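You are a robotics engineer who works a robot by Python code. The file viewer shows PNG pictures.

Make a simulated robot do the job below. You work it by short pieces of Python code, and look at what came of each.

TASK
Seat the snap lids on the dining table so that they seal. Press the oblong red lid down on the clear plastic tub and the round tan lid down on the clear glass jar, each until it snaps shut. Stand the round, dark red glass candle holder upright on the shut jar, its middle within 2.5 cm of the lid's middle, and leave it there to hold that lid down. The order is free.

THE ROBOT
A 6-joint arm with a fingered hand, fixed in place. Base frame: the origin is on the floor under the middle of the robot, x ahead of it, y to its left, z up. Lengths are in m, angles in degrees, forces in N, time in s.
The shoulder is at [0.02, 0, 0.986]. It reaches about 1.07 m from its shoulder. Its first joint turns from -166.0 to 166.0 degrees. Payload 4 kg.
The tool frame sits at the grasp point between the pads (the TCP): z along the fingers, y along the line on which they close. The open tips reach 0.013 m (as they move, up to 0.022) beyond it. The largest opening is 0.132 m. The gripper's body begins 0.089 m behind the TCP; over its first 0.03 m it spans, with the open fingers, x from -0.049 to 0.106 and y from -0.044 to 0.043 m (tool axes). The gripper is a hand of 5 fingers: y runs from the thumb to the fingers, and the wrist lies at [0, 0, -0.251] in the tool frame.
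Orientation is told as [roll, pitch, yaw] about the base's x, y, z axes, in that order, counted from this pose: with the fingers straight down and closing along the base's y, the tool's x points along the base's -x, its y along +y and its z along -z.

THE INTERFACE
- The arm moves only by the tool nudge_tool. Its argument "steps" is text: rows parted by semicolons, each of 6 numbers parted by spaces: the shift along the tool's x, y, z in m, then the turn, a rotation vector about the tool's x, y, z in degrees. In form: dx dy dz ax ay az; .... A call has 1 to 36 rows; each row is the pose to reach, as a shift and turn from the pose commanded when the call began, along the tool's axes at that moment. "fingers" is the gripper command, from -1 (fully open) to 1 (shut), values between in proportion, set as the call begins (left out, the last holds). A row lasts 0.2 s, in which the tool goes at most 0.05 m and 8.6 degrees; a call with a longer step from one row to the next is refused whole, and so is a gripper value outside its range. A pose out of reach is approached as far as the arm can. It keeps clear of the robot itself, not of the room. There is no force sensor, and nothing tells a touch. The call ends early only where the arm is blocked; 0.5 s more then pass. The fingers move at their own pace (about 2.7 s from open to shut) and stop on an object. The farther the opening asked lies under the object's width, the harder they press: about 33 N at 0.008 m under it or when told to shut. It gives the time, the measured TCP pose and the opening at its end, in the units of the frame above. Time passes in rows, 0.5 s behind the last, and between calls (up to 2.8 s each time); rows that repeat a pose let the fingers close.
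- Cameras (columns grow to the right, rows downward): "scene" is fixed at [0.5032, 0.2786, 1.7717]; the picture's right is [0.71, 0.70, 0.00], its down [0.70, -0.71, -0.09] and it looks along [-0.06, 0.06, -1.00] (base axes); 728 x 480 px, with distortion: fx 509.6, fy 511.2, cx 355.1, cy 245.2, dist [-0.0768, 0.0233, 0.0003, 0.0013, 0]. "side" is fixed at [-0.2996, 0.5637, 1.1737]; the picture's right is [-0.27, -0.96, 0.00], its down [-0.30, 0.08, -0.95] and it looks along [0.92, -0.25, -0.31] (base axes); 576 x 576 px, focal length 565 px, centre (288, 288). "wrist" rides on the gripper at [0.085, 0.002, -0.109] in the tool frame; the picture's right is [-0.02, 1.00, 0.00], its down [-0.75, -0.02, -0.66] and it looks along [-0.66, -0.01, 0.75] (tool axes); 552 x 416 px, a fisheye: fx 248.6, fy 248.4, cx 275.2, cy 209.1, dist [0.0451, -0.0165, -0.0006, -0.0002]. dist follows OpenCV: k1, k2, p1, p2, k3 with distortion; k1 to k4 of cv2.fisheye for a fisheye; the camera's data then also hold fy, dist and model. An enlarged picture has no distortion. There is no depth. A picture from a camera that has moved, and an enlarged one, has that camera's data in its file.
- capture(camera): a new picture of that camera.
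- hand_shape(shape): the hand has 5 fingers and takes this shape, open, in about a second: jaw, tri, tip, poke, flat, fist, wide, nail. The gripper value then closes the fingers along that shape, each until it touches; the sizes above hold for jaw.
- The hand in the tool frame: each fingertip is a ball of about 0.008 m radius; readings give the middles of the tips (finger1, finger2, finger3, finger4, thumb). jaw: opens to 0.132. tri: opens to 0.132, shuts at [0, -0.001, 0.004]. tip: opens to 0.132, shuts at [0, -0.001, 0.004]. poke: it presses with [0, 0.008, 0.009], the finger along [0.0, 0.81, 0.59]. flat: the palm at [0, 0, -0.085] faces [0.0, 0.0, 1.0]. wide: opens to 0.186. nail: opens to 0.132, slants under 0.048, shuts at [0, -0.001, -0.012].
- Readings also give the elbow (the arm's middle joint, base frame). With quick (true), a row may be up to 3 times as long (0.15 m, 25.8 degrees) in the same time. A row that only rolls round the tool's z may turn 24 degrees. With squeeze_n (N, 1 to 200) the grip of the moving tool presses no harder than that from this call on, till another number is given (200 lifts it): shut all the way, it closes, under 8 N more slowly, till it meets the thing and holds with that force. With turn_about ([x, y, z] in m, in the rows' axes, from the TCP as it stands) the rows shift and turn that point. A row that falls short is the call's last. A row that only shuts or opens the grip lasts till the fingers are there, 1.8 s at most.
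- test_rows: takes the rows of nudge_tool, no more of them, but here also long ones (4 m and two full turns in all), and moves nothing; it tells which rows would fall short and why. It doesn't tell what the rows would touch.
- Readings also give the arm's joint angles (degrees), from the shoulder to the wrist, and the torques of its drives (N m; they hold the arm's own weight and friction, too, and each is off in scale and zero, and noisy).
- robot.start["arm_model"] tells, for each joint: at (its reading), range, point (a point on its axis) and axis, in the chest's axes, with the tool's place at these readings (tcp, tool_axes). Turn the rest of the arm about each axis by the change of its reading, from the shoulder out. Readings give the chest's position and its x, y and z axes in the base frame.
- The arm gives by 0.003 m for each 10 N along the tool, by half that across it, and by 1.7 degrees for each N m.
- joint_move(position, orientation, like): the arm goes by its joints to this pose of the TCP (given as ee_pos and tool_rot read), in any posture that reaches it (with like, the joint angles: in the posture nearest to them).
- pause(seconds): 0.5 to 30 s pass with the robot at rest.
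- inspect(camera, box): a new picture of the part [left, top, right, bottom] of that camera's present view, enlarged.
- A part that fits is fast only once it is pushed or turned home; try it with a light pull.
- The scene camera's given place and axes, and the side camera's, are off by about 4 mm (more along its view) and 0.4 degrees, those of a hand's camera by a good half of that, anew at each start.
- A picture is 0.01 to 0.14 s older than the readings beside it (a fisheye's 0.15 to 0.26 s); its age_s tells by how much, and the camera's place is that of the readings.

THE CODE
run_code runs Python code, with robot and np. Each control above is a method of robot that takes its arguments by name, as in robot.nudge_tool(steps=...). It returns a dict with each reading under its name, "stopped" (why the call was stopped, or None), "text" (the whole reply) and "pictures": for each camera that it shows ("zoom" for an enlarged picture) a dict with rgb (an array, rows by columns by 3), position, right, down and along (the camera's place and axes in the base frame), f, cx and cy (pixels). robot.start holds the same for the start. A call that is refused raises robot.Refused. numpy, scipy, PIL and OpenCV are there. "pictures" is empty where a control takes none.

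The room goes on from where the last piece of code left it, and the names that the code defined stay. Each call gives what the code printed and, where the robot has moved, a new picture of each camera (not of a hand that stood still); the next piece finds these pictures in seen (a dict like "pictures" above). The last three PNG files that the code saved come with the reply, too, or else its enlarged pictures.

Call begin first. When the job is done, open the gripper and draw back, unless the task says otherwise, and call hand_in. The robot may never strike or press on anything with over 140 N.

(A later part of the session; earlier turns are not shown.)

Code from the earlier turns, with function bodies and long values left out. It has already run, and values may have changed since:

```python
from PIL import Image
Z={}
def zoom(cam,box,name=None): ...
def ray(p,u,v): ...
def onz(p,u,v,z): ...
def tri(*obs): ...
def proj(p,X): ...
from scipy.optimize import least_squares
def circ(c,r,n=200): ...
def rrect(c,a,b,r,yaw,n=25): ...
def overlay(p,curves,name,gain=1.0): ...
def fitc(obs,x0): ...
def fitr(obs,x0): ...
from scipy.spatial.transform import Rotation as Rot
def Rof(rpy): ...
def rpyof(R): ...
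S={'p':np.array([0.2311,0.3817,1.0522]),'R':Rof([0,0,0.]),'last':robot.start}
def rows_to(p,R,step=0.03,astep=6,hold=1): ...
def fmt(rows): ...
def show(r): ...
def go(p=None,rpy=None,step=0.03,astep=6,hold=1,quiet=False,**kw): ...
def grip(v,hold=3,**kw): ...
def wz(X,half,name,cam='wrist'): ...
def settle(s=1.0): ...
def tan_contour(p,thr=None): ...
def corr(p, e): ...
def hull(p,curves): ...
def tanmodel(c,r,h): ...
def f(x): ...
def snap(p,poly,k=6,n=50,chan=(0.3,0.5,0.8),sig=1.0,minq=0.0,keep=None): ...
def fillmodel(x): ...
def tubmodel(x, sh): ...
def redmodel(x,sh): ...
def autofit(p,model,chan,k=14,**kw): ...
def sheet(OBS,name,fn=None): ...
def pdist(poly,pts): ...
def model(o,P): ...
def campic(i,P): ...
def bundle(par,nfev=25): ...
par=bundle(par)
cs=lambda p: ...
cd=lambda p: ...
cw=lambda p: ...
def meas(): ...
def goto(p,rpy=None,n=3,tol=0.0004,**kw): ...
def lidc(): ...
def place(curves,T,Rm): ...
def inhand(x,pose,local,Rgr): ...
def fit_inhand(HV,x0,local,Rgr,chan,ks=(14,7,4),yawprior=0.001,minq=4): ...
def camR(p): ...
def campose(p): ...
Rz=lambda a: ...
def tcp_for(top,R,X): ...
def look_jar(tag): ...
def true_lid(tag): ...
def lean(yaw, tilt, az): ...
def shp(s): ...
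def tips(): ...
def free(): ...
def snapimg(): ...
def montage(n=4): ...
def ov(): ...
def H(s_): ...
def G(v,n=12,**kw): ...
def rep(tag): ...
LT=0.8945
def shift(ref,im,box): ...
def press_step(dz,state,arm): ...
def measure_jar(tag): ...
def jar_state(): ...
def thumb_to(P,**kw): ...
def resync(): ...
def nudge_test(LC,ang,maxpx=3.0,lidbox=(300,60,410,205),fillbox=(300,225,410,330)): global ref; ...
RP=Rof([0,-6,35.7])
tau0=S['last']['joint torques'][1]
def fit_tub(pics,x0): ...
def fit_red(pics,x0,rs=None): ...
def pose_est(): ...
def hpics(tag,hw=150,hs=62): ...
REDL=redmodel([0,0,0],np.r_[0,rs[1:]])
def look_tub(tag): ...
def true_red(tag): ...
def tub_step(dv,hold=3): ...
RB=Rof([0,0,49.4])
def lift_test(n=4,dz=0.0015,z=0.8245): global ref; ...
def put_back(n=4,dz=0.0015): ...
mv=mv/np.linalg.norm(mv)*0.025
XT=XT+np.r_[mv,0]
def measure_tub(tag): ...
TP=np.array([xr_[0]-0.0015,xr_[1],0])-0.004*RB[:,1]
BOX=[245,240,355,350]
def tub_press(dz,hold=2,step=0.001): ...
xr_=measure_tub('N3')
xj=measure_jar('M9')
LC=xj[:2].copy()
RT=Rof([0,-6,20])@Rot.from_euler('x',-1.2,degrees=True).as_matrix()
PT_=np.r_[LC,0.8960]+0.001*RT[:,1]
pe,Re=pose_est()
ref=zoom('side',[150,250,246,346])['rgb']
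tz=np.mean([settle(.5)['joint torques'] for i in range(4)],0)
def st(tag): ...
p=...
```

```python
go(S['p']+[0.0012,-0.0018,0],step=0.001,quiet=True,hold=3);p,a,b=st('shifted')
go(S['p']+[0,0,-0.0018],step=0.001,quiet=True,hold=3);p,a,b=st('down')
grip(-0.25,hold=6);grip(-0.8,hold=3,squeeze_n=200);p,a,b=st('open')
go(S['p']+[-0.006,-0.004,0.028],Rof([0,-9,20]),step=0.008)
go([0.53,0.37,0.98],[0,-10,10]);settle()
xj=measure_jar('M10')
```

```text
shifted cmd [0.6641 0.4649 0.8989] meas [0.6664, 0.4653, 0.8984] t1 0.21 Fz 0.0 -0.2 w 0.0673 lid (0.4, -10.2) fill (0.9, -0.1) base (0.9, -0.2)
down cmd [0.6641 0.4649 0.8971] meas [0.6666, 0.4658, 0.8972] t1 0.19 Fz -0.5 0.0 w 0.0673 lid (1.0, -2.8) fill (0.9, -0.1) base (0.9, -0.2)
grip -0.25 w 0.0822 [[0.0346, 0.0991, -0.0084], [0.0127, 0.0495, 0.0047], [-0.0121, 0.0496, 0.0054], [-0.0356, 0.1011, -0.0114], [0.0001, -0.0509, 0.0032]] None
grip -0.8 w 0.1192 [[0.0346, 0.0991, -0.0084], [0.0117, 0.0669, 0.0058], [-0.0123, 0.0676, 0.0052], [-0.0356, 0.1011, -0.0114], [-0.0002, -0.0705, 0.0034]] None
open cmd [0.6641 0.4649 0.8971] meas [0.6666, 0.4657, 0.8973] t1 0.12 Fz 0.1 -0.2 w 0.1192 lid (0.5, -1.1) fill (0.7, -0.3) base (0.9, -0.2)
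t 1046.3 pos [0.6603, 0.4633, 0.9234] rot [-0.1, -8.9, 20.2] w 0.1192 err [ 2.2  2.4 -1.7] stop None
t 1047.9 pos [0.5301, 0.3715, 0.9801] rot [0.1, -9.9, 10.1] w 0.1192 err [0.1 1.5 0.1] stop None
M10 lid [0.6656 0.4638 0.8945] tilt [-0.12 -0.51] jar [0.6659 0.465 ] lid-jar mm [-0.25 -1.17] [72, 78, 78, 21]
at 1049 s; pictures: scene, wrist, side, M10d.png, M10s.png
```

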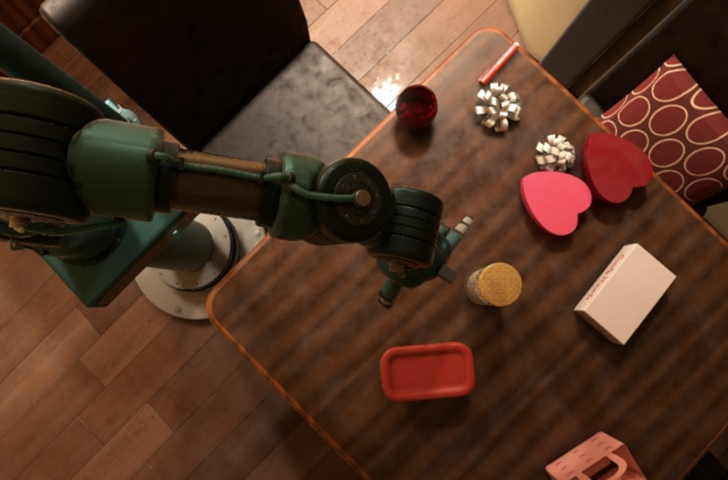

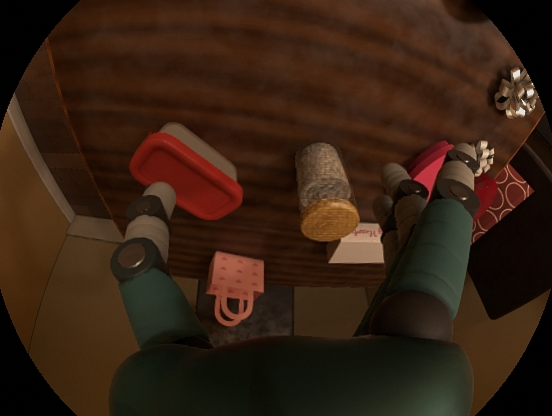

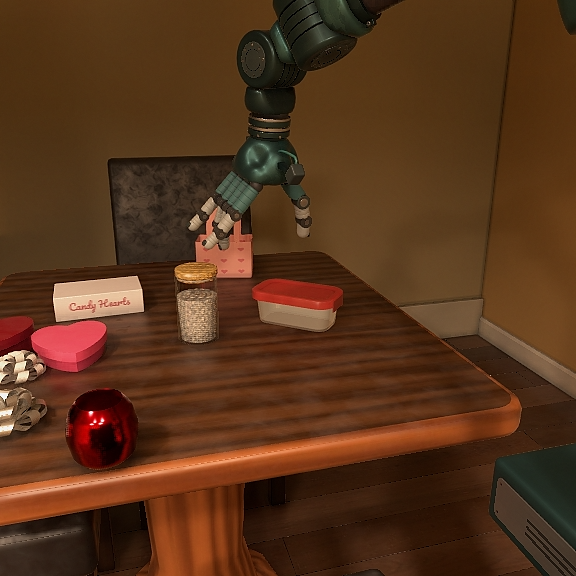

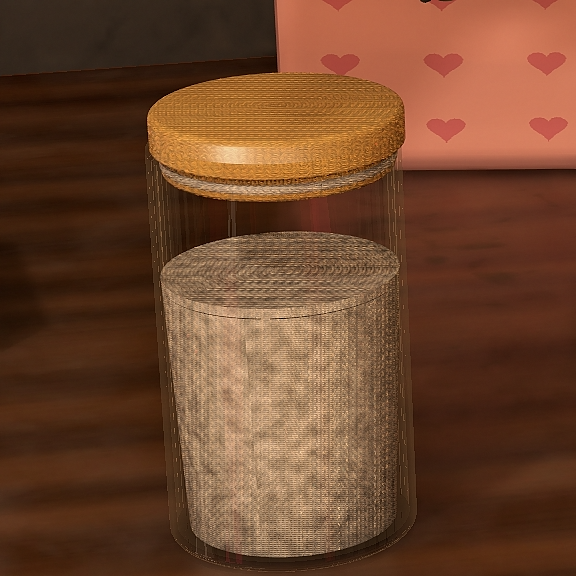

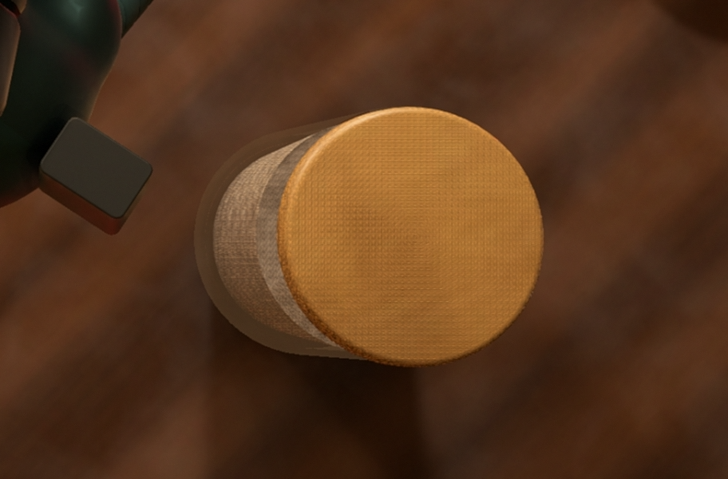

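```python
nudge_test(xj[:2],100,1.5,lidbox=(130,60,260,205),fillbox=(140,225,260,330))
go([0.53,0.37,0.98],[0,-10,10],astep=8);settle()
xj=measure_jar('M11')
def press_jar(depth=0.027):
    global ref,tau0
    grip(0.55,hold=3,squeeze_n=200)
    PP=np.array([xj[0],xj[1],LT])-RP@np.array([0,-0.001,0.0153])
    go(PP+[-0.025,-0.02,.025],RP,step=0.02)
    go(PP+[-0.001,0,.006],RP,step=0.005);settle();pe,Re=pose_est();print(pe,PP)
    tau0=S['last']['joint torques'][1]
    ref=zoom('side',[150,230,246,326])['rgb']
    r=go(S['p']+np.r_[0.5*(PP-pe)[:2],(PP-pe)[2]-depth],step=0.003,quiet=True,hold=2)
    r=settle(2);p,a,b=jar_state();print('F',(r['joint torques'][1]-tau0)/.798,a,b,r['fingertips'])
    r=go(S['p']+[0,0,depth+0.012],step=0.045,hold=2)
    p,a,b=jar_state();print(a,b)
    go(S['p']+[-0.008,-0.006,0.012],step=0.008)
    go([0.53,0.37,0.98],[0,-10,10]);settle()
press_jar()
xj=measure_jar('M12')
```

```text
t 1049.7 pos [0.5307, 0.3723, 0.9794] rot [3.5, -8.3, 9.7] w 0.1192 err [ 0.7  2.3 -0.6] stop None
t 1051.8 pos [0.6503, 0.4669, 0.9323] rot [3.5, -8.2, 9.7] w 0.1192 err [ 2.6  1.3 -2.3] stop None
t 1053.3 pos [0.6641, 0.4791, 0.8984] rot [3.6, -8.2, 9.7] w 0.1192 err [ 1.7  1.5 -1.2] stop None
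thumb [0.6771 0.4101 0.8904] want [0.6754 0.4087 0.8915]
near meas [0.6629, 0.4842, 0.8983] tau [0.37, -36.43] lid (-0.1, -0.1) fill (-0.0, -0.0) base (-0.0, -0.0)
nudge meas [0.6629, 0.4842, 0.8984] tau [0.2, -35.77] lid (-0.1, -0.1) fill (-0.0, -0.0) base (0.0, -0.0)
nudge meas [0.6635, 0.485, 0.8988] tau [0.36, -35.91] lid (-0.1, -0.1) fill (-0.0, -0.0) base (-0.0, -0.0)
nudge meas [0.6637, 0.4869, 0.8981] tau [0.1, -35.99] lid (-2.4, 0.3) fill (-0.1, -0.0) base (-0.0, -0.0)
away meas [0.6637, 0.4784, 0.8988] tau [0.24, -35.44] lid (-2.9, 0.5) fill (-0.0, 0.0) base (-0.0, -0.0)
t 1061.2 pos [0.66, 0.4756, 0.928] rot [3.6, -8.2, 9.7] w 0.1192 err [ 1.6  0.9 -1.6] stop None
t 1062.9 pos [0.5319, 0.3707, 0.979] rot [0.1, -10.3, 10.0] w 0.1192 err [ 1.9  0.7 -1. ] stop None
M11 lid [0.6654 0.4648 0.8945] tilt [-0.09 -0.51] jar [0.6659 0.465 ] lid-jar mm [-0.45 -0.23] [72, 76, 78, 23]
grip 0.55 w 0.0297 [[0.0346, 0.0991, -0.0084], [0.0117, 0.0228, 0.0043], [-0.0121, 0.0223, 0.0047], [-0.0347, 0.1015, -0.0119], [-0.0004, -0.0248, 0.0031]] None
t 1069.0 pos [0.6394, 0.4453, 0.9352] rot [-0.3, -5.9, 35.9] w 0.0303 err [0.8 0.7 0.5] stop None
t 1071.2 pos [0.6637, 0.4659, 0.9133] rot [-0.3, -5.9, 35.9] w 0.0303 err [ 1.1  1.3 -2.4] stop None
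[0.6641 0.4661 0.9139] [0.6636 0.4646 0.9097]
F 45.55137844611529 (1.2, 0.5, 0.99) (0.9, 0.2, 0.99) [[0.0358, 0.0996, -0.0099], [0.0116, 0.0222, 0.0053], [-0.0117, 0.0229, 0.0049], [-0.0347, 0.1015, -0.0119], [-0.0004, -0.0248, 0.0031]]
t 1078.3 pos [0.6636, 0.4647, 0.9222] rot [-0.1, -6.0, 35.8] w 0.0312 err [ 1.3  0.8 -1.4] stop None
(-0.4, -0.2, 0.99) (-0.4, 0.6, 0.99)
t 1079.1 pos [0.6551, 0.4575, 0.934] rot [-0.1, -6.1, 35.8] w 0.0304 err [ 0.8 -0.4 -1.6] stop None
t 1080.8 pos [0.5304, 0.3725, 0.9793] rot [-0.2, -10.3, 9.8] w 0.0304 err [ 0.4  2.5 -0.7] stop None
M12 lid [0.6658 0.4651 0.8945] tilt [-0.15 -0.52] jar [0.6651 0.4652] lid-jar mm [ 0.67 -0.06] [72, 74, 75, 25]
at 1082 s; pictures: scene, wrist, side, M11s.png, M12d.png, M12s.png
```

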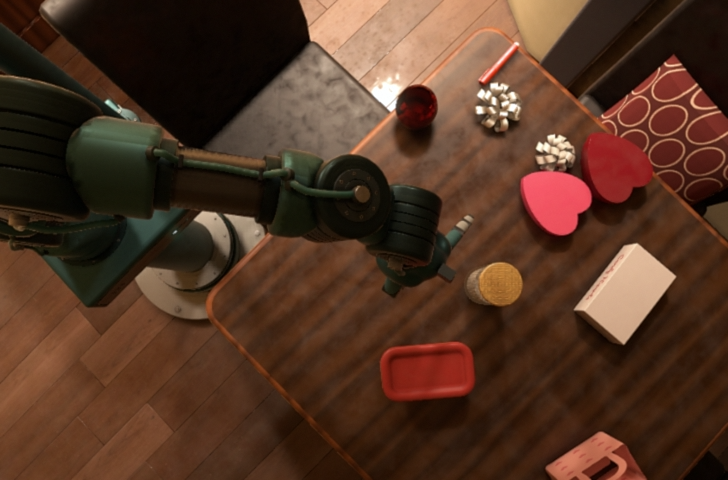

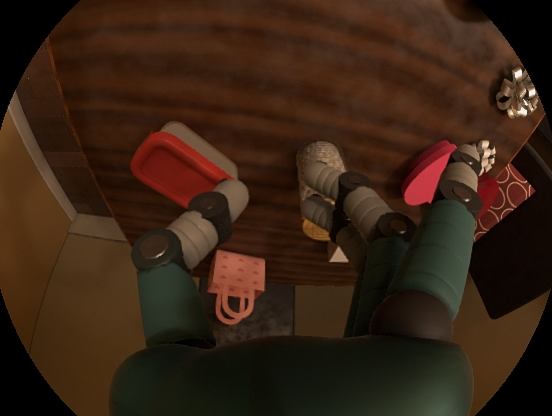

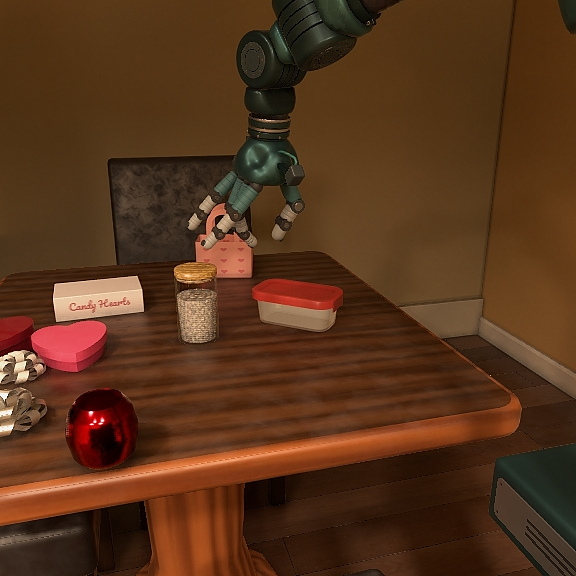

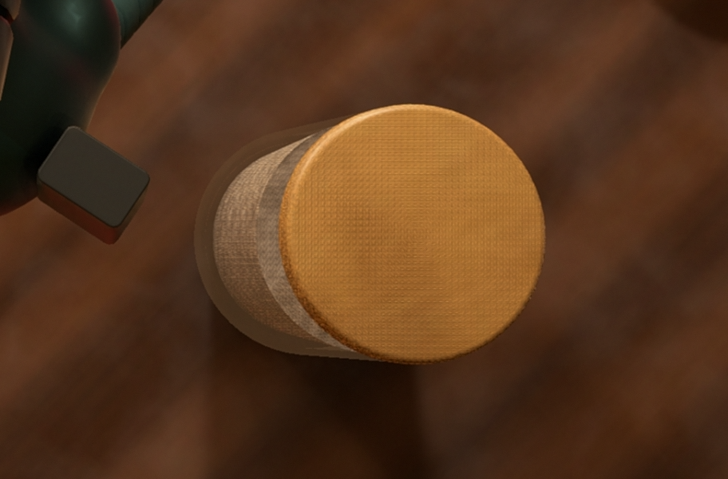

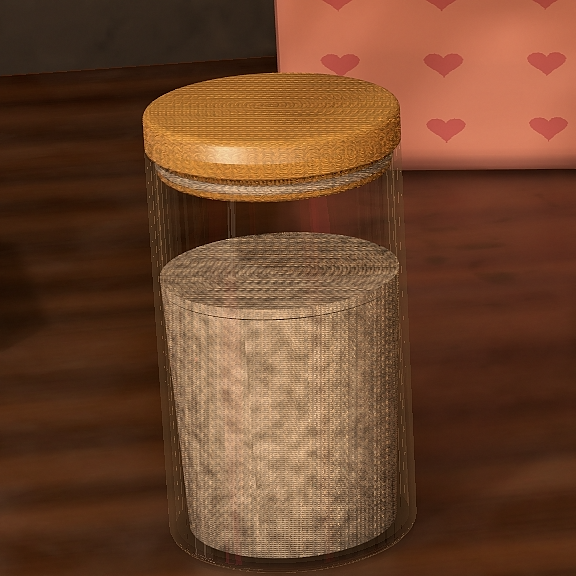

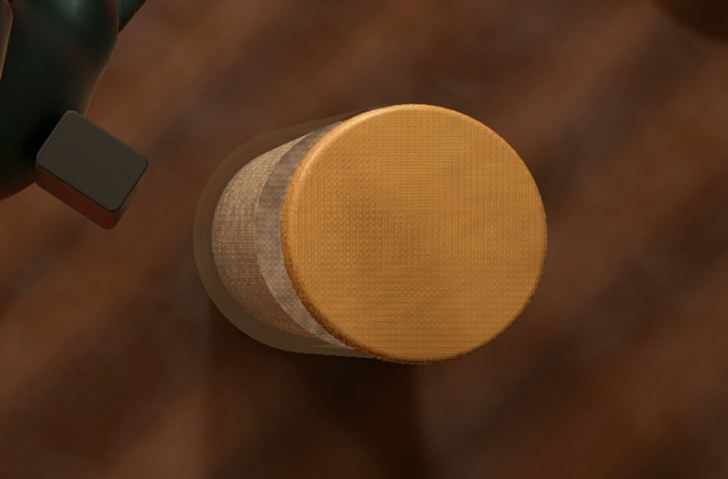

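```python
grip(-0.8,hold=3)
for i in range(3):settle(30)
nudge_test(xj[:2],110,2.5,lidbox=(130,60,260,205),fillbox=(140,225,260,330))
go([0.53,0.37,0.98],[0,-10,10],astep=8);settle()
xj=measure_jar('M13')
```

```text
grip -0.8 w 0.118 [[0.0347, 0.1012, -0.0102], [0.0125, 0.0679, 0.0051], [-0.0115, 0.0672, 0.0054], [-0.0347, 0.1015, -0.0119], [0.0003, -0.0691, 0.0033]] None
t 1175.1 pos [0.5305, 0.3715, 0.9792] rot [2.4, -8.5, 20.2] w 0.118 err [ 0.5  1.5 -0.8] stop None
t 1177.1 pos [0.647, 0.4636, 0.9301] rot [2.2, -8.6, 20.1] w 0.118 err [ 0.6 -1.5 -2.6] stop None
t 1178.7 pos [0.6616, 0.4771, 0.8949] rot [2.3, -8.6, 20.1] w 0.118 err [ 0.9  0.1 -2.8] stop None
thumb [0.6861 0.4126 0.889 ] want [0.685  0.4125 0.8915]
near meas [0.6603, 0.482, 0.8966] tau [0.31, -35.62] lid (-0.4, -0.1) fill (0.0, -0.0) base (-0.0, -0.0)
nudge meas [0.6603, 0.482, 0.8966] tau [0.19, -35.63] lid (-0.4, -0.1) fill (0.0, -0.0) base (-0.0, -0.0)
nudge meas [0.6608, 0.4844, 0.8953] tau [0.32, -36.0] lid (-0.5, -0.2) fill (0.0, -0.0) base (0.0, -0.0)
nudge meas [0.6613, 0.4851, 0.8968] tau [0.33, -35.96] lid (-0.7, -0.3) fill (0.0, -0.0) base (0.0, -0.0)
nudge meas [0.6602, 0.485, 0.8969] tau [0.29, -35.5] lid (-0.5, -0.1) fill (0.0, -0.0) base (-0.0, -0.0)
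nudge meas [0.6592, 0.4859, 0.8971] tau [0.4, -35.3] lid (-0.7, -0.3) fill (0.0, -0.0) base (0.0, -0.0)
nudge meas [0.6591, 0.4863, 0.8957] tau [0.02, -36.05] lid (-0.7, -0.2) fill (0.0, 0.0) base (-0.0, 0.0)
nudge meas [0.6604, 0.4877, 0.8963] tau [-0.31, -35.49] lid (-0.8, -0.3) fill (-0.0, 0.0) base (-0.0, 0.0)
nudge meas [0.6605, 0.4876, 0.8961] tau [-0.36, -36.05] lid (-3.8, -0.1) fill (-1.2, 0.1) base (-0.3, -0.2)
away meas [0.6617, 0.4813, 0.8954] tau [0.37, -35.37] lid (-0.5, -0.2) fill (-0.1, -0.0) base (-0.1, 0.0)
t 1190.9 pos [0.6561, 0.479, 0.9265] rot [2.4, -8.6, 20.1] w 0.1189 err [ 0.6  1.6 -1.2] stop None
t 1192.7 pos [0.5307, 0.3672, 0.9786] rot [-0.2, -10.1, 9.9] w 0.1189 err [ 0.7 -2.8 -1.4] stop None
M13 lid [0.6658 0.4651 0.8945] tilt [-0.09 -0.5 ] jar [0.6651 0.4652] lid-jar mm [ 0.66 -0.07] [72, 78, 75, 25]
at 1194 s; pictures: scene, wrist, side, a.png, M13d.png, M13s.png
```

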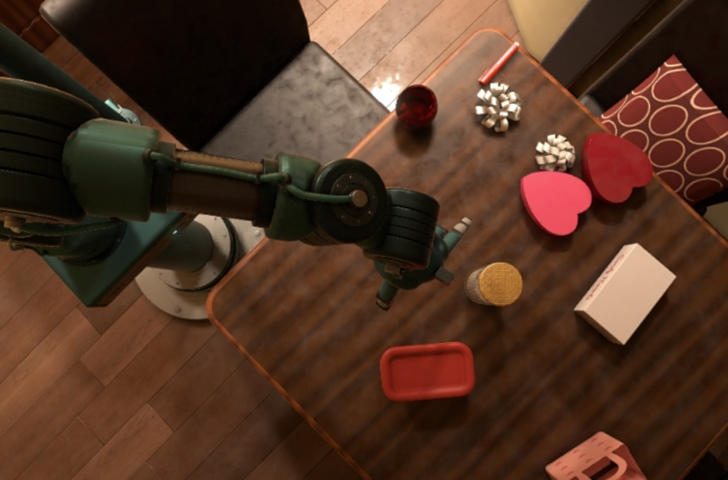

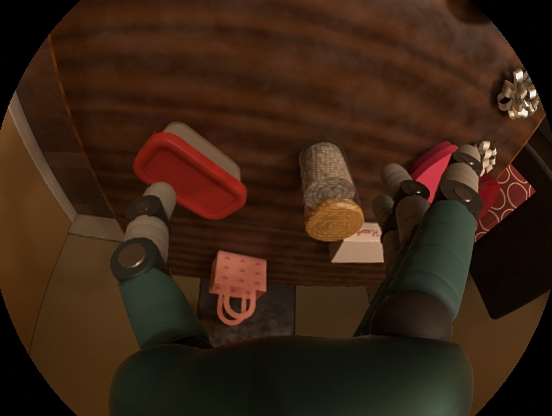

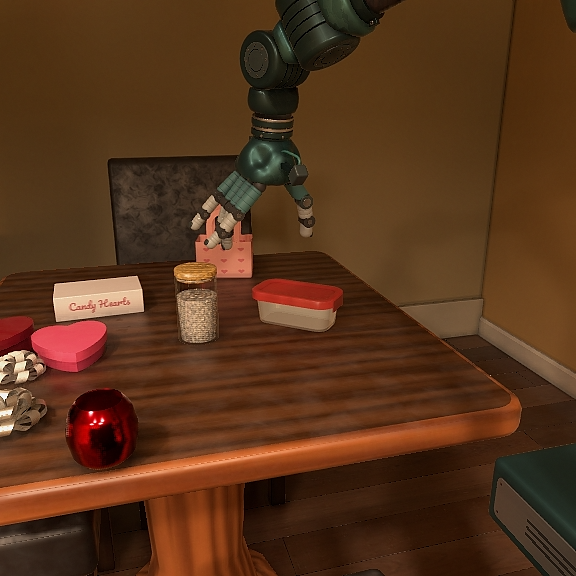

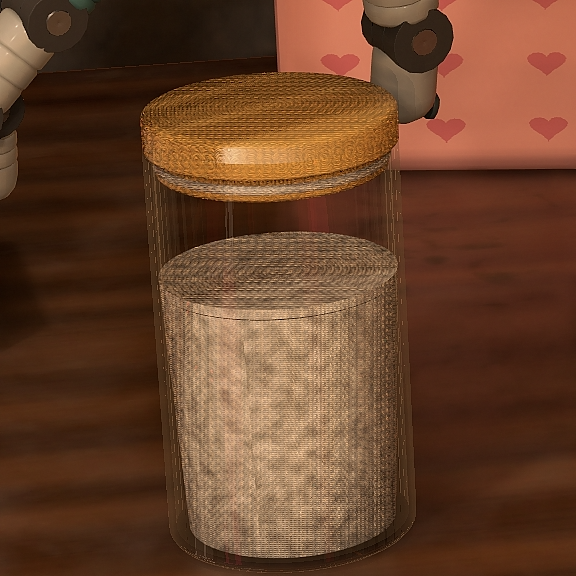

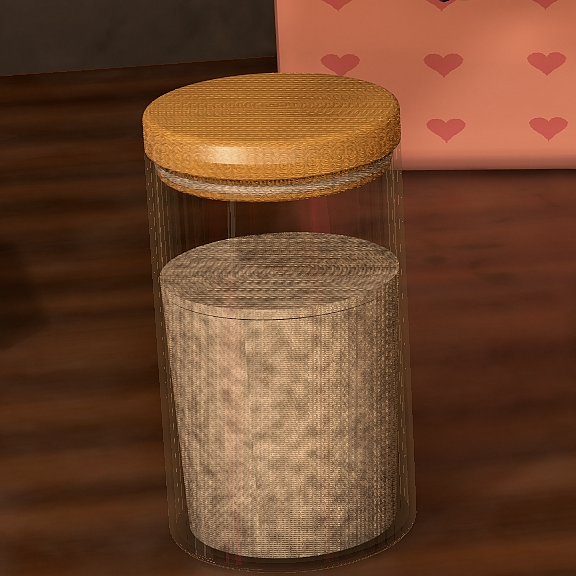

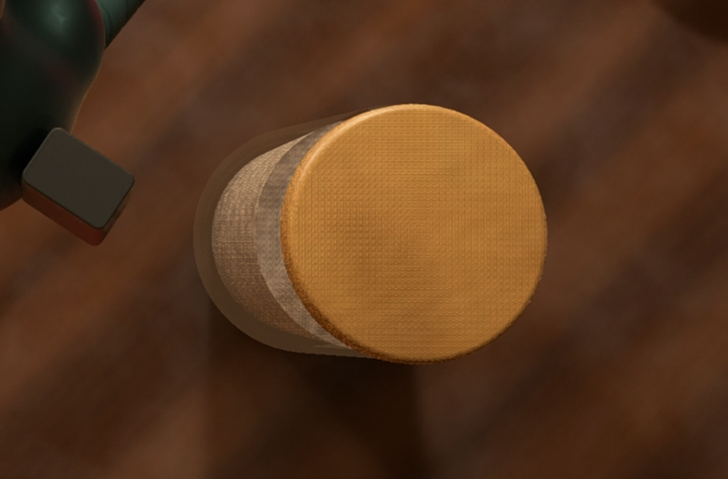

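```python
pc_s=zoom('scene',[376,70,456,150],'s_c2');pc_d=zoom('side',[50,375,155,480],'d_c2')
print(np.abs(pc_s['rgb'].astype(float)-Z['s_candle']['rgb']).mean())
hs=np.array([0,.003,.010,.022,.032,.048,.058,.070,.0800])
def cmodel(x): return [circ([x[0],x[1],0.761+h],r,72) for h,r in zip(hs,x[2:])]
xc=np.r_[.3283,.6204,.022,.026,.032,.037,.039,.039,.037,.031,.026]
for k in(14,8,4):
    pics=[cd(pc_d),cs(pc_s)]
    Hs=lambda x:[hull(p,cmodel(x)) for p in pics]
    pts=[snap(p,h,k,120,chan=(0.3,-1.6,-0.5),minq=3) for p,h in zip(pics,Hs(xc))]
    x_=xc.copy()
    xc=least_squares(lambda x:np.r_[np.concatenate([pdist(h,q) for h,q in zip(Hs(x),pts)]),(x[2:]-x_[2:])/.002],xc,loss='cauchy',x_scale=.001).x
print(xc)
overlay(cd(pc_d),cmodel(xc),'a',1.3);overlay(cs(pc_s),cmodel(xc),'b',1.3)
grip(-0.9,hold=3)
RC=Rof([0,-12,55])
PC=np.array([xc[0],xc[1],0.804])
go([0.40,0.52,0.98],RC,astep=7)
go(PC-0.09*RC[:,2],RC,step=0.02);settle()
p=wz(np.r_[xc[:2],0.80],90,'w_c');overlay(cw(p),[cmodel(xc)[i] for i in(4,5,8)],'c',1.3)
```

```text
0.812624744775058
[0.3276 0.6207 0.0188 0.0228 0.0335 0.0385 0.0414 0.0414 0.0396 0.0313
 0.0288]
grip -0.9 w 0.125 [[0.0347, 0.1011, -0.0112], [0.0118, 0.0713, 0.0048], [-0.0119, 0.0714, 0.0051], [-0.0347, 0.1015, -0.0119], [0.0001, -0.0738, 0.0026]] None
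t 1196.7 pos [0.3988, 0.5192, 0.979] rot [-0.1, -11.9, 55.4] w 0.1251 err [-1.2 -0.8 -1. ] stop None
t 1199.1 pos [0.318, 0.6043, 0.8907] rot [0.0, -11.9, 55.3] w 0.1251 err [ 1.1 -1.1 -1.3] stop None
at 1200 s; pictures: scene, wrist, side, b.png, w_c.png, c.png
```

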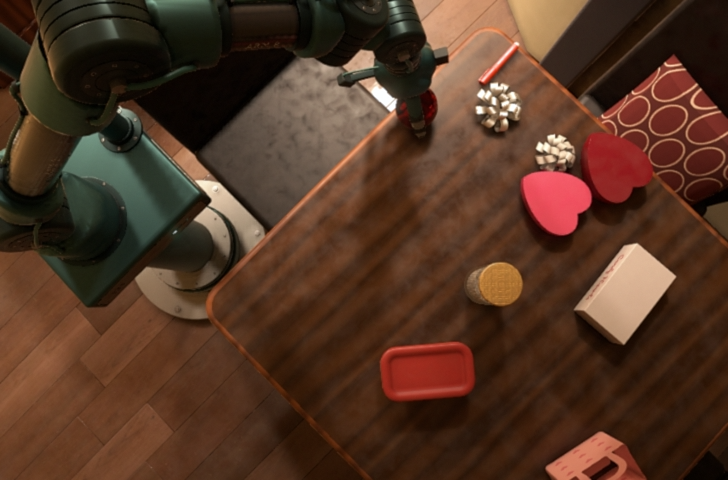

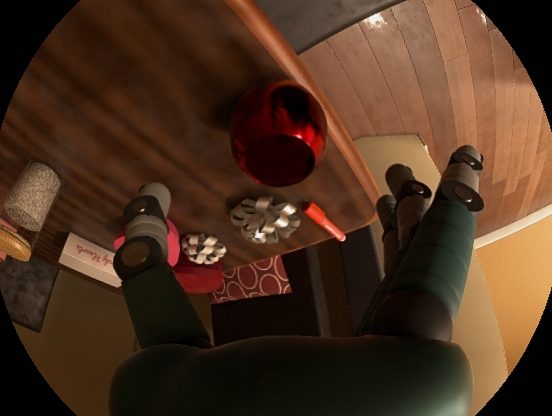

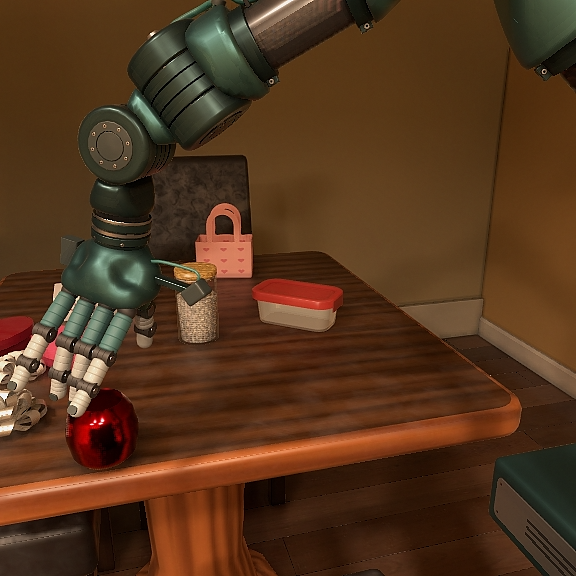

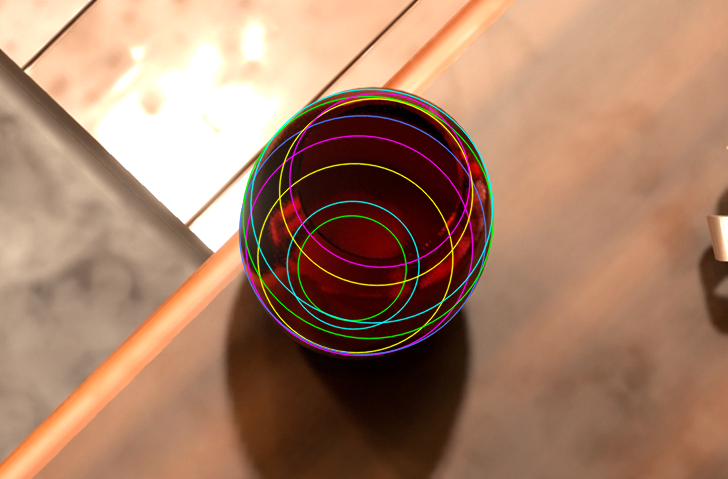

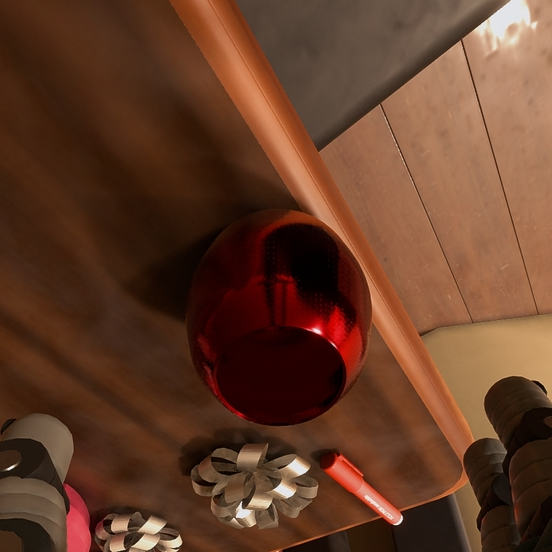

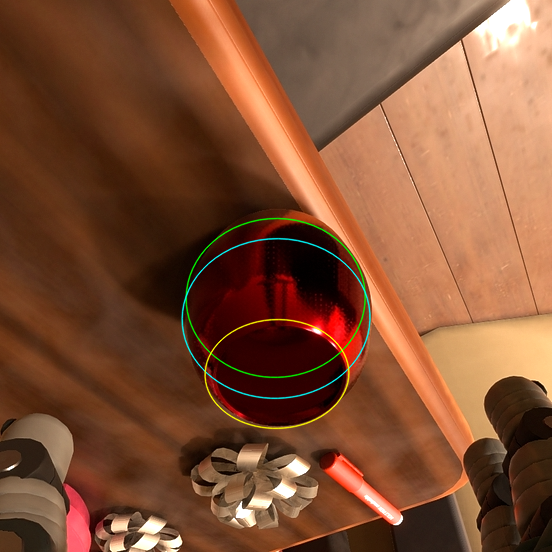

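```python
CC=np.array([xc[0],xc[1],0.7995])
PC=CC-0.004*RC[:,2]+0.002*RC[:,1]
go(PC-0.03*RC[:,2],RC,step=0.012);settle(.5);pe,Re=pose_est();print(pe-(PC-0.03*RC[:,2]))
go(S['p']+0.03*RC[:,2]-0.7*(pe-(PC-0.03*RC[:,2])),step=0.006);settle(.5);pe,Re=pose_est();print(pe-PC)
p=wz(CC,120,'a')
tz=np.mean([settle(.5)['joint torques'] for i in range(3)],0)
grip(-0.42,hold=3,squeeze_n=14)
grip(0.2,hold=8,squeeze_n=14);settle(.5)
PGC,RGC=pose_est();print(PGC,rpyof(RGC),S['last']['joint torques'],tz)
p=wz(CC,120,'w_c2');a,R=campose(p);p['pose']=(a,rpyof(R))
p=zoom('side',[40,365,165,490],'d_c3')
```

```text
t 1201.6 pos [0.3242, 0.6172, 0.8322] rot [0.0, -11.9, 55.3] w 0.1251 err [ 2.3  1.1 -0.6] stop None
[0.0025 0.0008 0.0001]
t 1203.6 pos [0.3256, 0.6209, 0.8028] rot [0.0, -11.9, 55.3] w 0.1251 err [ 1.9  0.3 -0.6] stop None
[ 0.0001 -0.0003 -0.0017]
grip -0.42 w 0.0943 [[0.0339, 0.1017, -0.0114], [0.0114, 0.0542, 0.0052], [-0.0125, 0.0537, 0.0057], [-0.0347, 0.1015, -0.0119], [0.0008, -0.0578, 0.0033]] None
grip 0.2 w 0.0813 [[0.035, 0.0786, 0.0043], [0.012, 0.0428, 0.005], [-0.0113, 0.044, 0.0053], [-0.0351, 0.0782, 0.0044], [-0.0007, -0.0489, 0.0026]] None
[0.3256 0.621  0.8012] [ -0.0193 -11.9296  55.269 ] [0.34, -31.83, 0.89, -8.31, 0.16, -0.35, 0.11] [  0.29   -30.71     0.97    -7.7633   0.0667  -0.2567   0.1467]
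at 1211 s; pictures: scene, wrist, side, a.png, w_c2.png, d_c3.png
```

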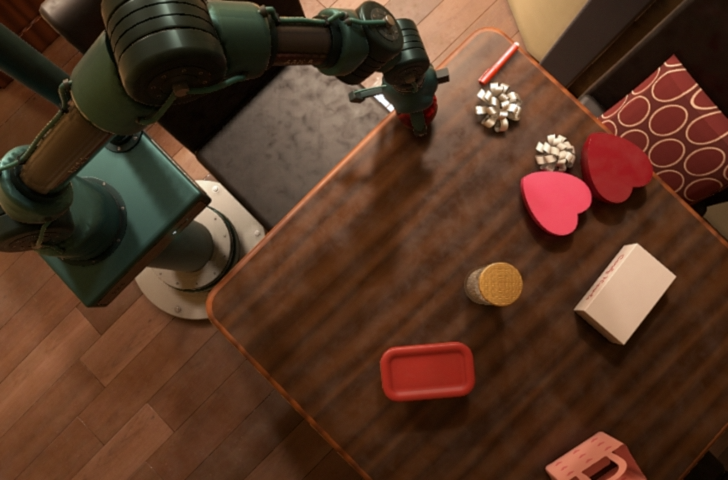

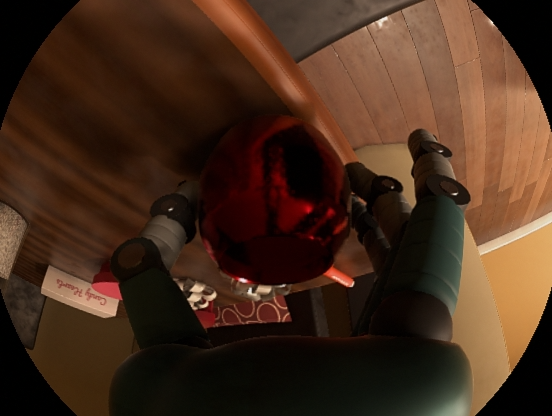

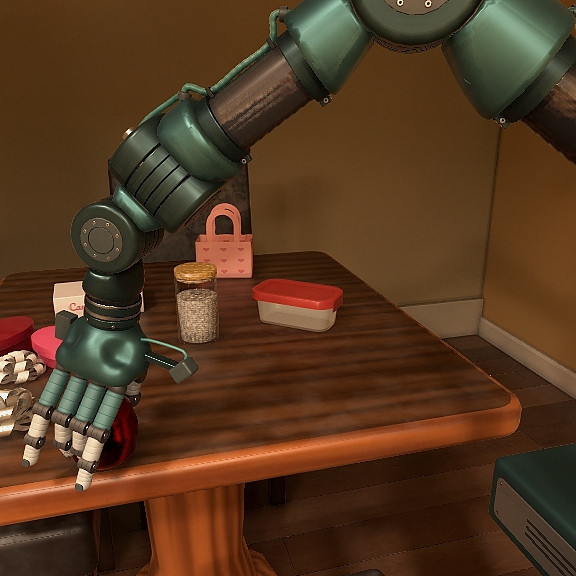

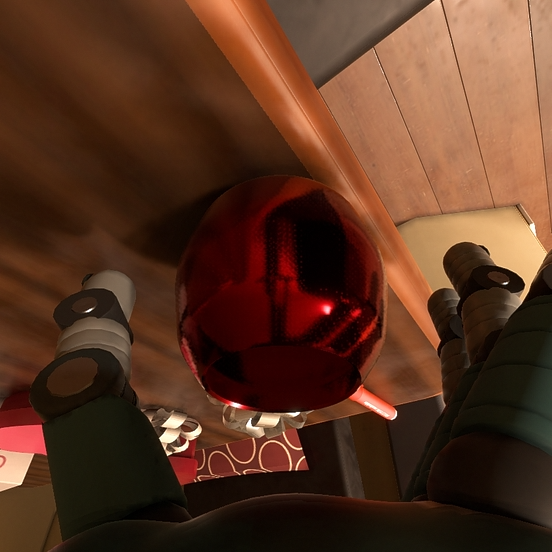

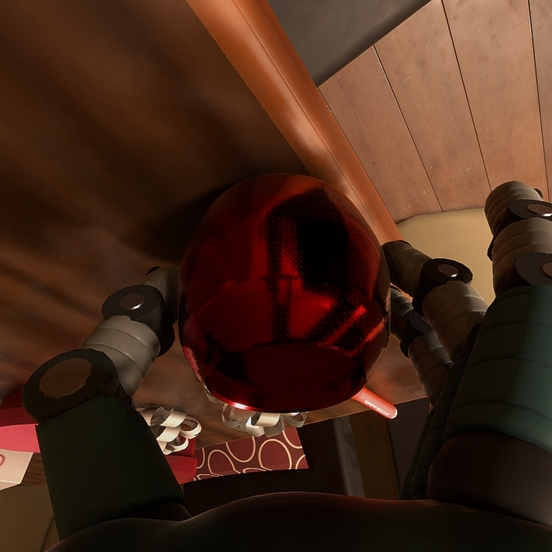

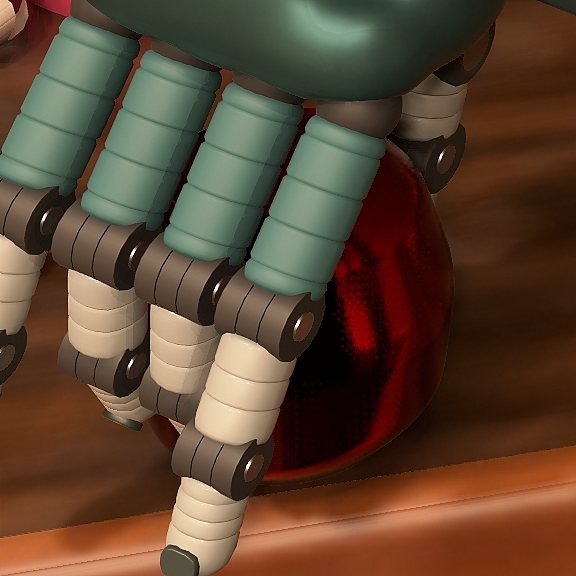

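```python
w0=robot.capture(camera='wrist')['pictures']['wrist']['rgb']
go(S['p']+[0,0,0.012],step=0.003);settle(1)
w1=robot.capture(camera='wrist')['pictures']['wrist']['rgb']
print(S['last']['joint torques']-tz,S['last']['width'],S['last']['fingertips'])
Image.fromarray(np.hstack([w0[90:310,170:390],w1[90:310,170:390]])).resize((1320,660),Image.LANCZOS).save('a.png')
go(S['p']+[0.04,-0.03,0.03],step=0.008)
go([0.48,0.50,0.95],Rz(-55)@RC,step=0.012,astep=3);settle()
pe,Re=pose_est()
pd_=wz(pe,50,'c_d',cam='side');pd_['pose']=(pe,rpyof(Re))
pw=wz(pe,120,'c_w');a,R=campose(pw);pw['pose']=(a,rpyof(R))
```

```text
t 1211.9 pos [0.3249, 0.6206, 0.8142] rot [0.0, -11.9, 55.3] w 0.0815 err [ 1.2 -0.  -1.2] stop None
[ 0.02   -1.15    0.08   -0.7067  0.0033 -0.1233 -0.0167] 0.0815 [[0.035, 0.0786, 0.0043], [0.012, 0.0428, 0.005], [-0.0113, 0.044, 0.0053], [-0.0351, 0.0782, 0.0044], [-0.0007, -0.0489, 0.0026]]
t 1214.8 pos [0.3649, 0.5907, 0.8435] rot [0.0, -11.9, 55.3] w 0.0815 err [ 1.2  0.1 -1.9] stop None
t 1219.1 pos [0.4798, 0.5014, 0.9472] rot [-0.1, -12.0, 0.1] w 0.0815 err [-0.2  1.4 -2.8] stop None
at 1220 s; pictures: scene, wrist, side, a.png, c_d.png, c_w.png
```

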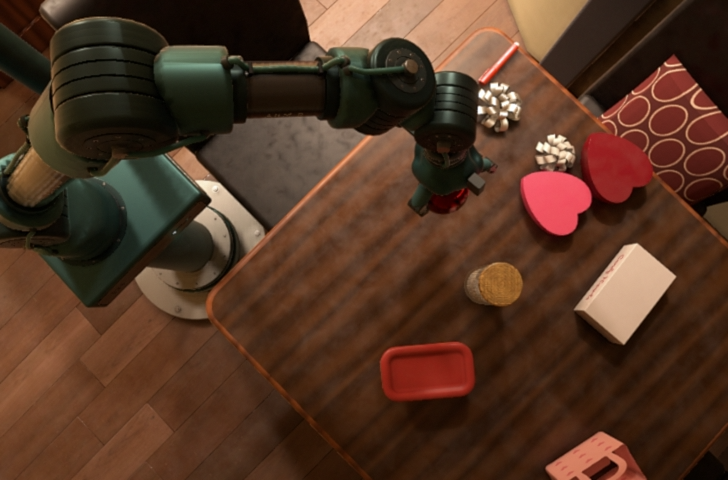

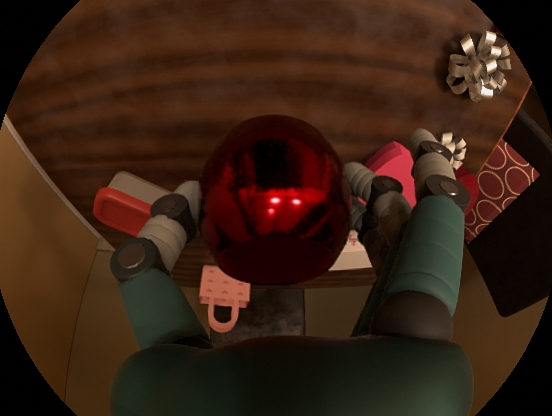

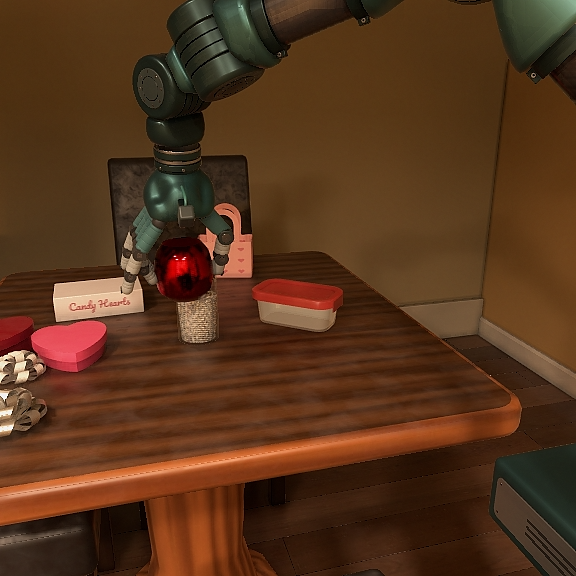

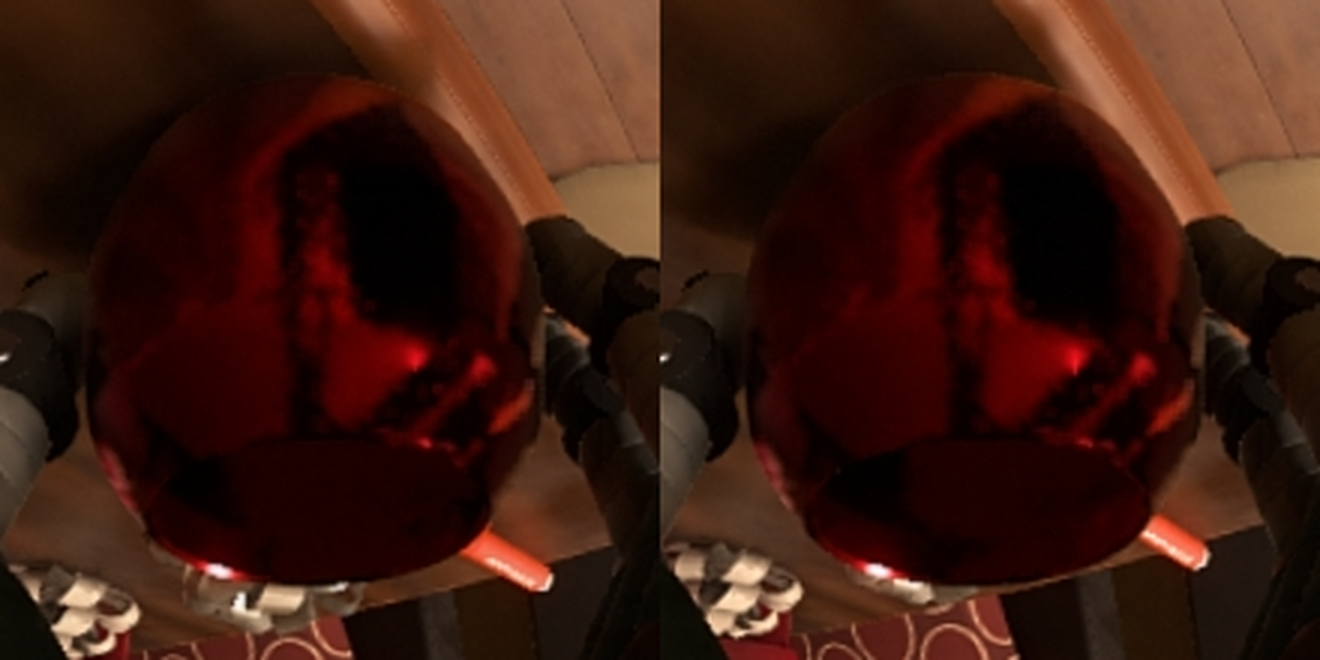

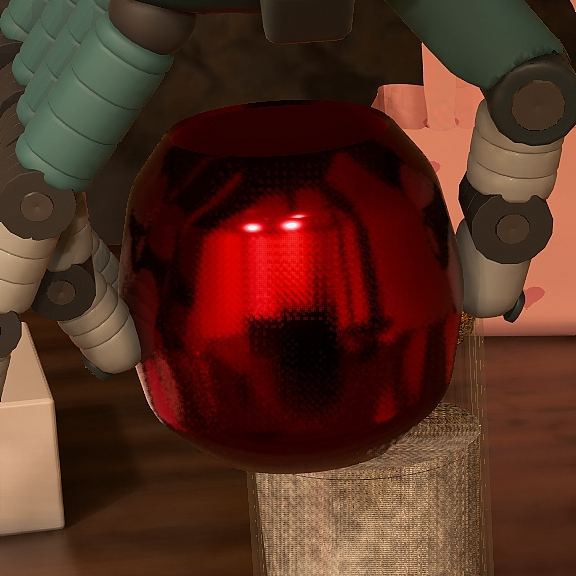

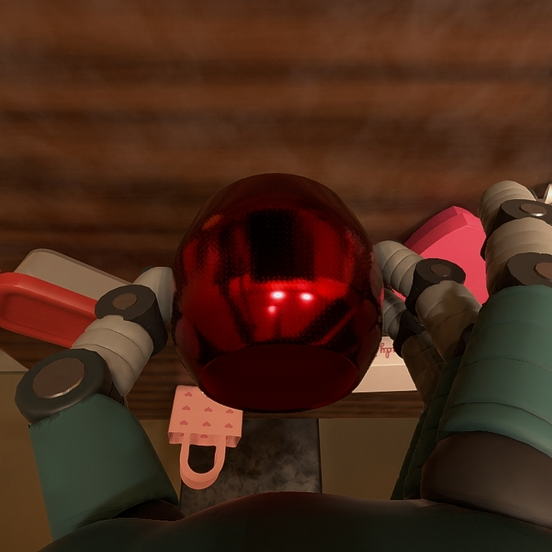

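```python
CL=[circ([0,0,h],r,90) for h,r in[(0.0804,0.026),(.048,.0412),(.032,.0412),(0,.022)]]
XC=np.r_[RGC.T@(np.array([0.3278,0.6207,0.761])-PGC),0,0,0];print(XC)
md=[(165,135),(387,121),(290,100),(250,156),(340,146),(200,114)]
mw=[(205,375),(355,375),(280,412),(275,343),(230,401),(335,399)]
def f(x):
    return np.r_[pdist(proj(cd(Z['c_d']),inhand(x,Z['c_d']['pose'],CL,RGC)[0]),md)/2,pdist(proj(cw(Z['c_w']),inhand(x,Z['c_w']['pose'],CL,RGC)[0]),mw)/2,
      pdist(hull(cd(Z['c_d']),inhand(x,Z['c_d']['pose'],CL,RGC)),[(120,265),(463,290),(128,330),(458,235)])/2,
      pdist(hull(cw(Z['c_w']),inhand(x,Z['c_w']['pose'],CL,RGC)),[(172,300),(384,300)])/2,(x[:3]-XC[:3])/.003,x[3:]/np.array([.05,.05,.001])]
s=least_squares(f,XC,x_scale=[.001]*3+[.01]*3);print(s.x[:3],np.degrees(s.x[3:]),s.fun.round(1))
XC2=s.x
overlay(cd(Z['c_d']),inhand(XC2,Z['c_d']['pose'],CL,RGC),'a',1.4);overlay(cw(Z['c_w']),inhand(XC2,Z['c_w']['pose'],CL,RGC),'b',1.6)
```

```text
[ 0.0073 -0.002   0.0395  0.      0.      0.    ]
[ 0.0081 -0.0031  0.0387] [-0.8185 -1.7522  0.0001] [-1.  -1.6 -1.2  1.   0.2 -1.3  2.3  0.4  1.  -2.   4.1  1.  -0.2  0.9
 -1.9  1.9 -4.   1.8  0.3 -0.4 -0.3 -0.3 -0.6  0. ]
at 1220 s; pictures: a.png, b.png
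```

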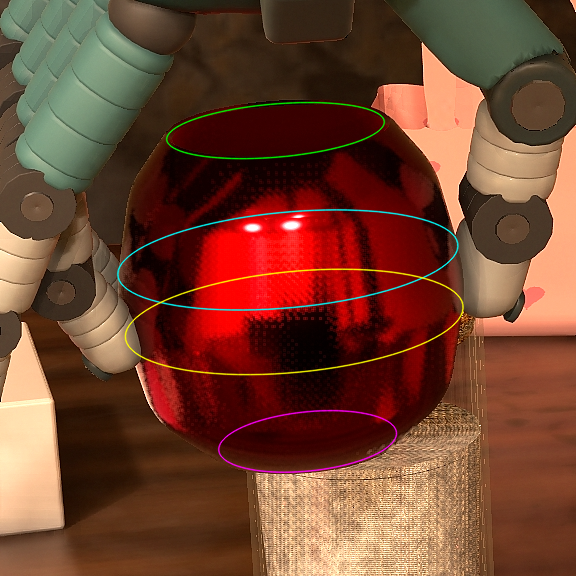

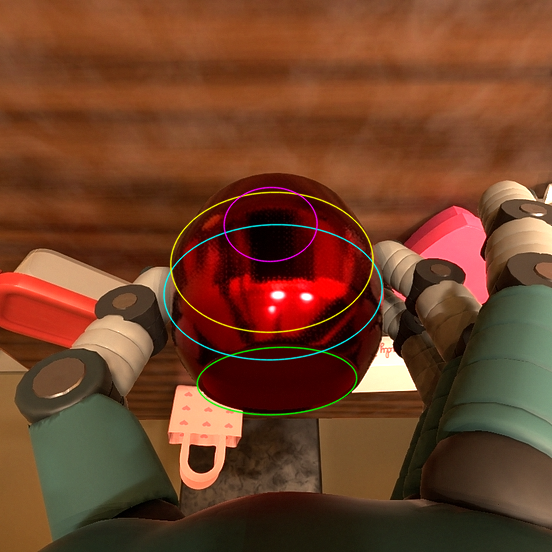

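```python
XC3=(XC+XC2)/2
RH=Rz(-45)@Rot.from_rotvec(XC3[3:]).as_matrix().T@RGC;print(rpyof(RH))
LIDC=np.r_[xj[:2],0.8945]
PH=LIDC-RH@XC3[:3]
for dz in(0.035,0.07):
    d_,rv_,n_=rows_to(PH+[0,0,dz],RH);print(robot.test_rows(steps=fmt([np.r_[d_,rv_]]))['text'][:120])
go([0.54,0.47,0.975],RH,step=0.012,astep=3)
go(PH+[-0.001,0,0.035],RH,step=0.012)
go(PH+[-0.001,0,0.015],RH,step=0.005);settle()
def look_c(tag):
    pe,Re=pose_est();B=pe+Re@XC3[:3]
    p=zoom('side',[135,195,255,315],tag)
    overlay(cd(p),inhand(XC3,(pe,rpyof(Re)),CL,RGC)[::3]+[circ(LIDC,.0372)],'a',1.3)
    print('base',B,'minus lid mm',(B-LIDC)*1000,S['last']['joint torques'])
    return B
B=look_c('C1')
```

```text
[  0.9543 -11.7651  10.0691]
every row is in reach
fingertips at the last pose, as now bent (base frame): [[0.62, 0.539, 0.959], [0.648, 0.508, 0.962
every row is in reach
fingertips at the last pose, as now bent (base frame): [[0.62, 0.539, 0.993], [0.648, 0.508, 0.997
t 1221.7 pos [0.5424, 0.4702, 0.9716] rot [0.7, -11.6, 10.4] w 0.0818 err [ 2.4  0.2 -3.4] stop None
t 1224.3 pos [0.6651, 0.4678, 0.968] rot [0.7, -11.6, 10.3] w 0.0818 err [ 1.   0.9 -1.4] stop None
t 1225.7 pos [0.6657, 0.4679, 0.9468] rot [0.7, -11.7, 10.3] w 0.0818 err [ 1.6  1.  -2.6] stop None
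base [0.6667 0.4656 0.9081] minus lid mm [ 0.859   0.4998 13.5895] [0.11, -36.48, 0.93, -10.48, 0.11, -0.35, 0.15]
at 1227 s; pictures: scene, wrist, side, C1.png, a.png
```

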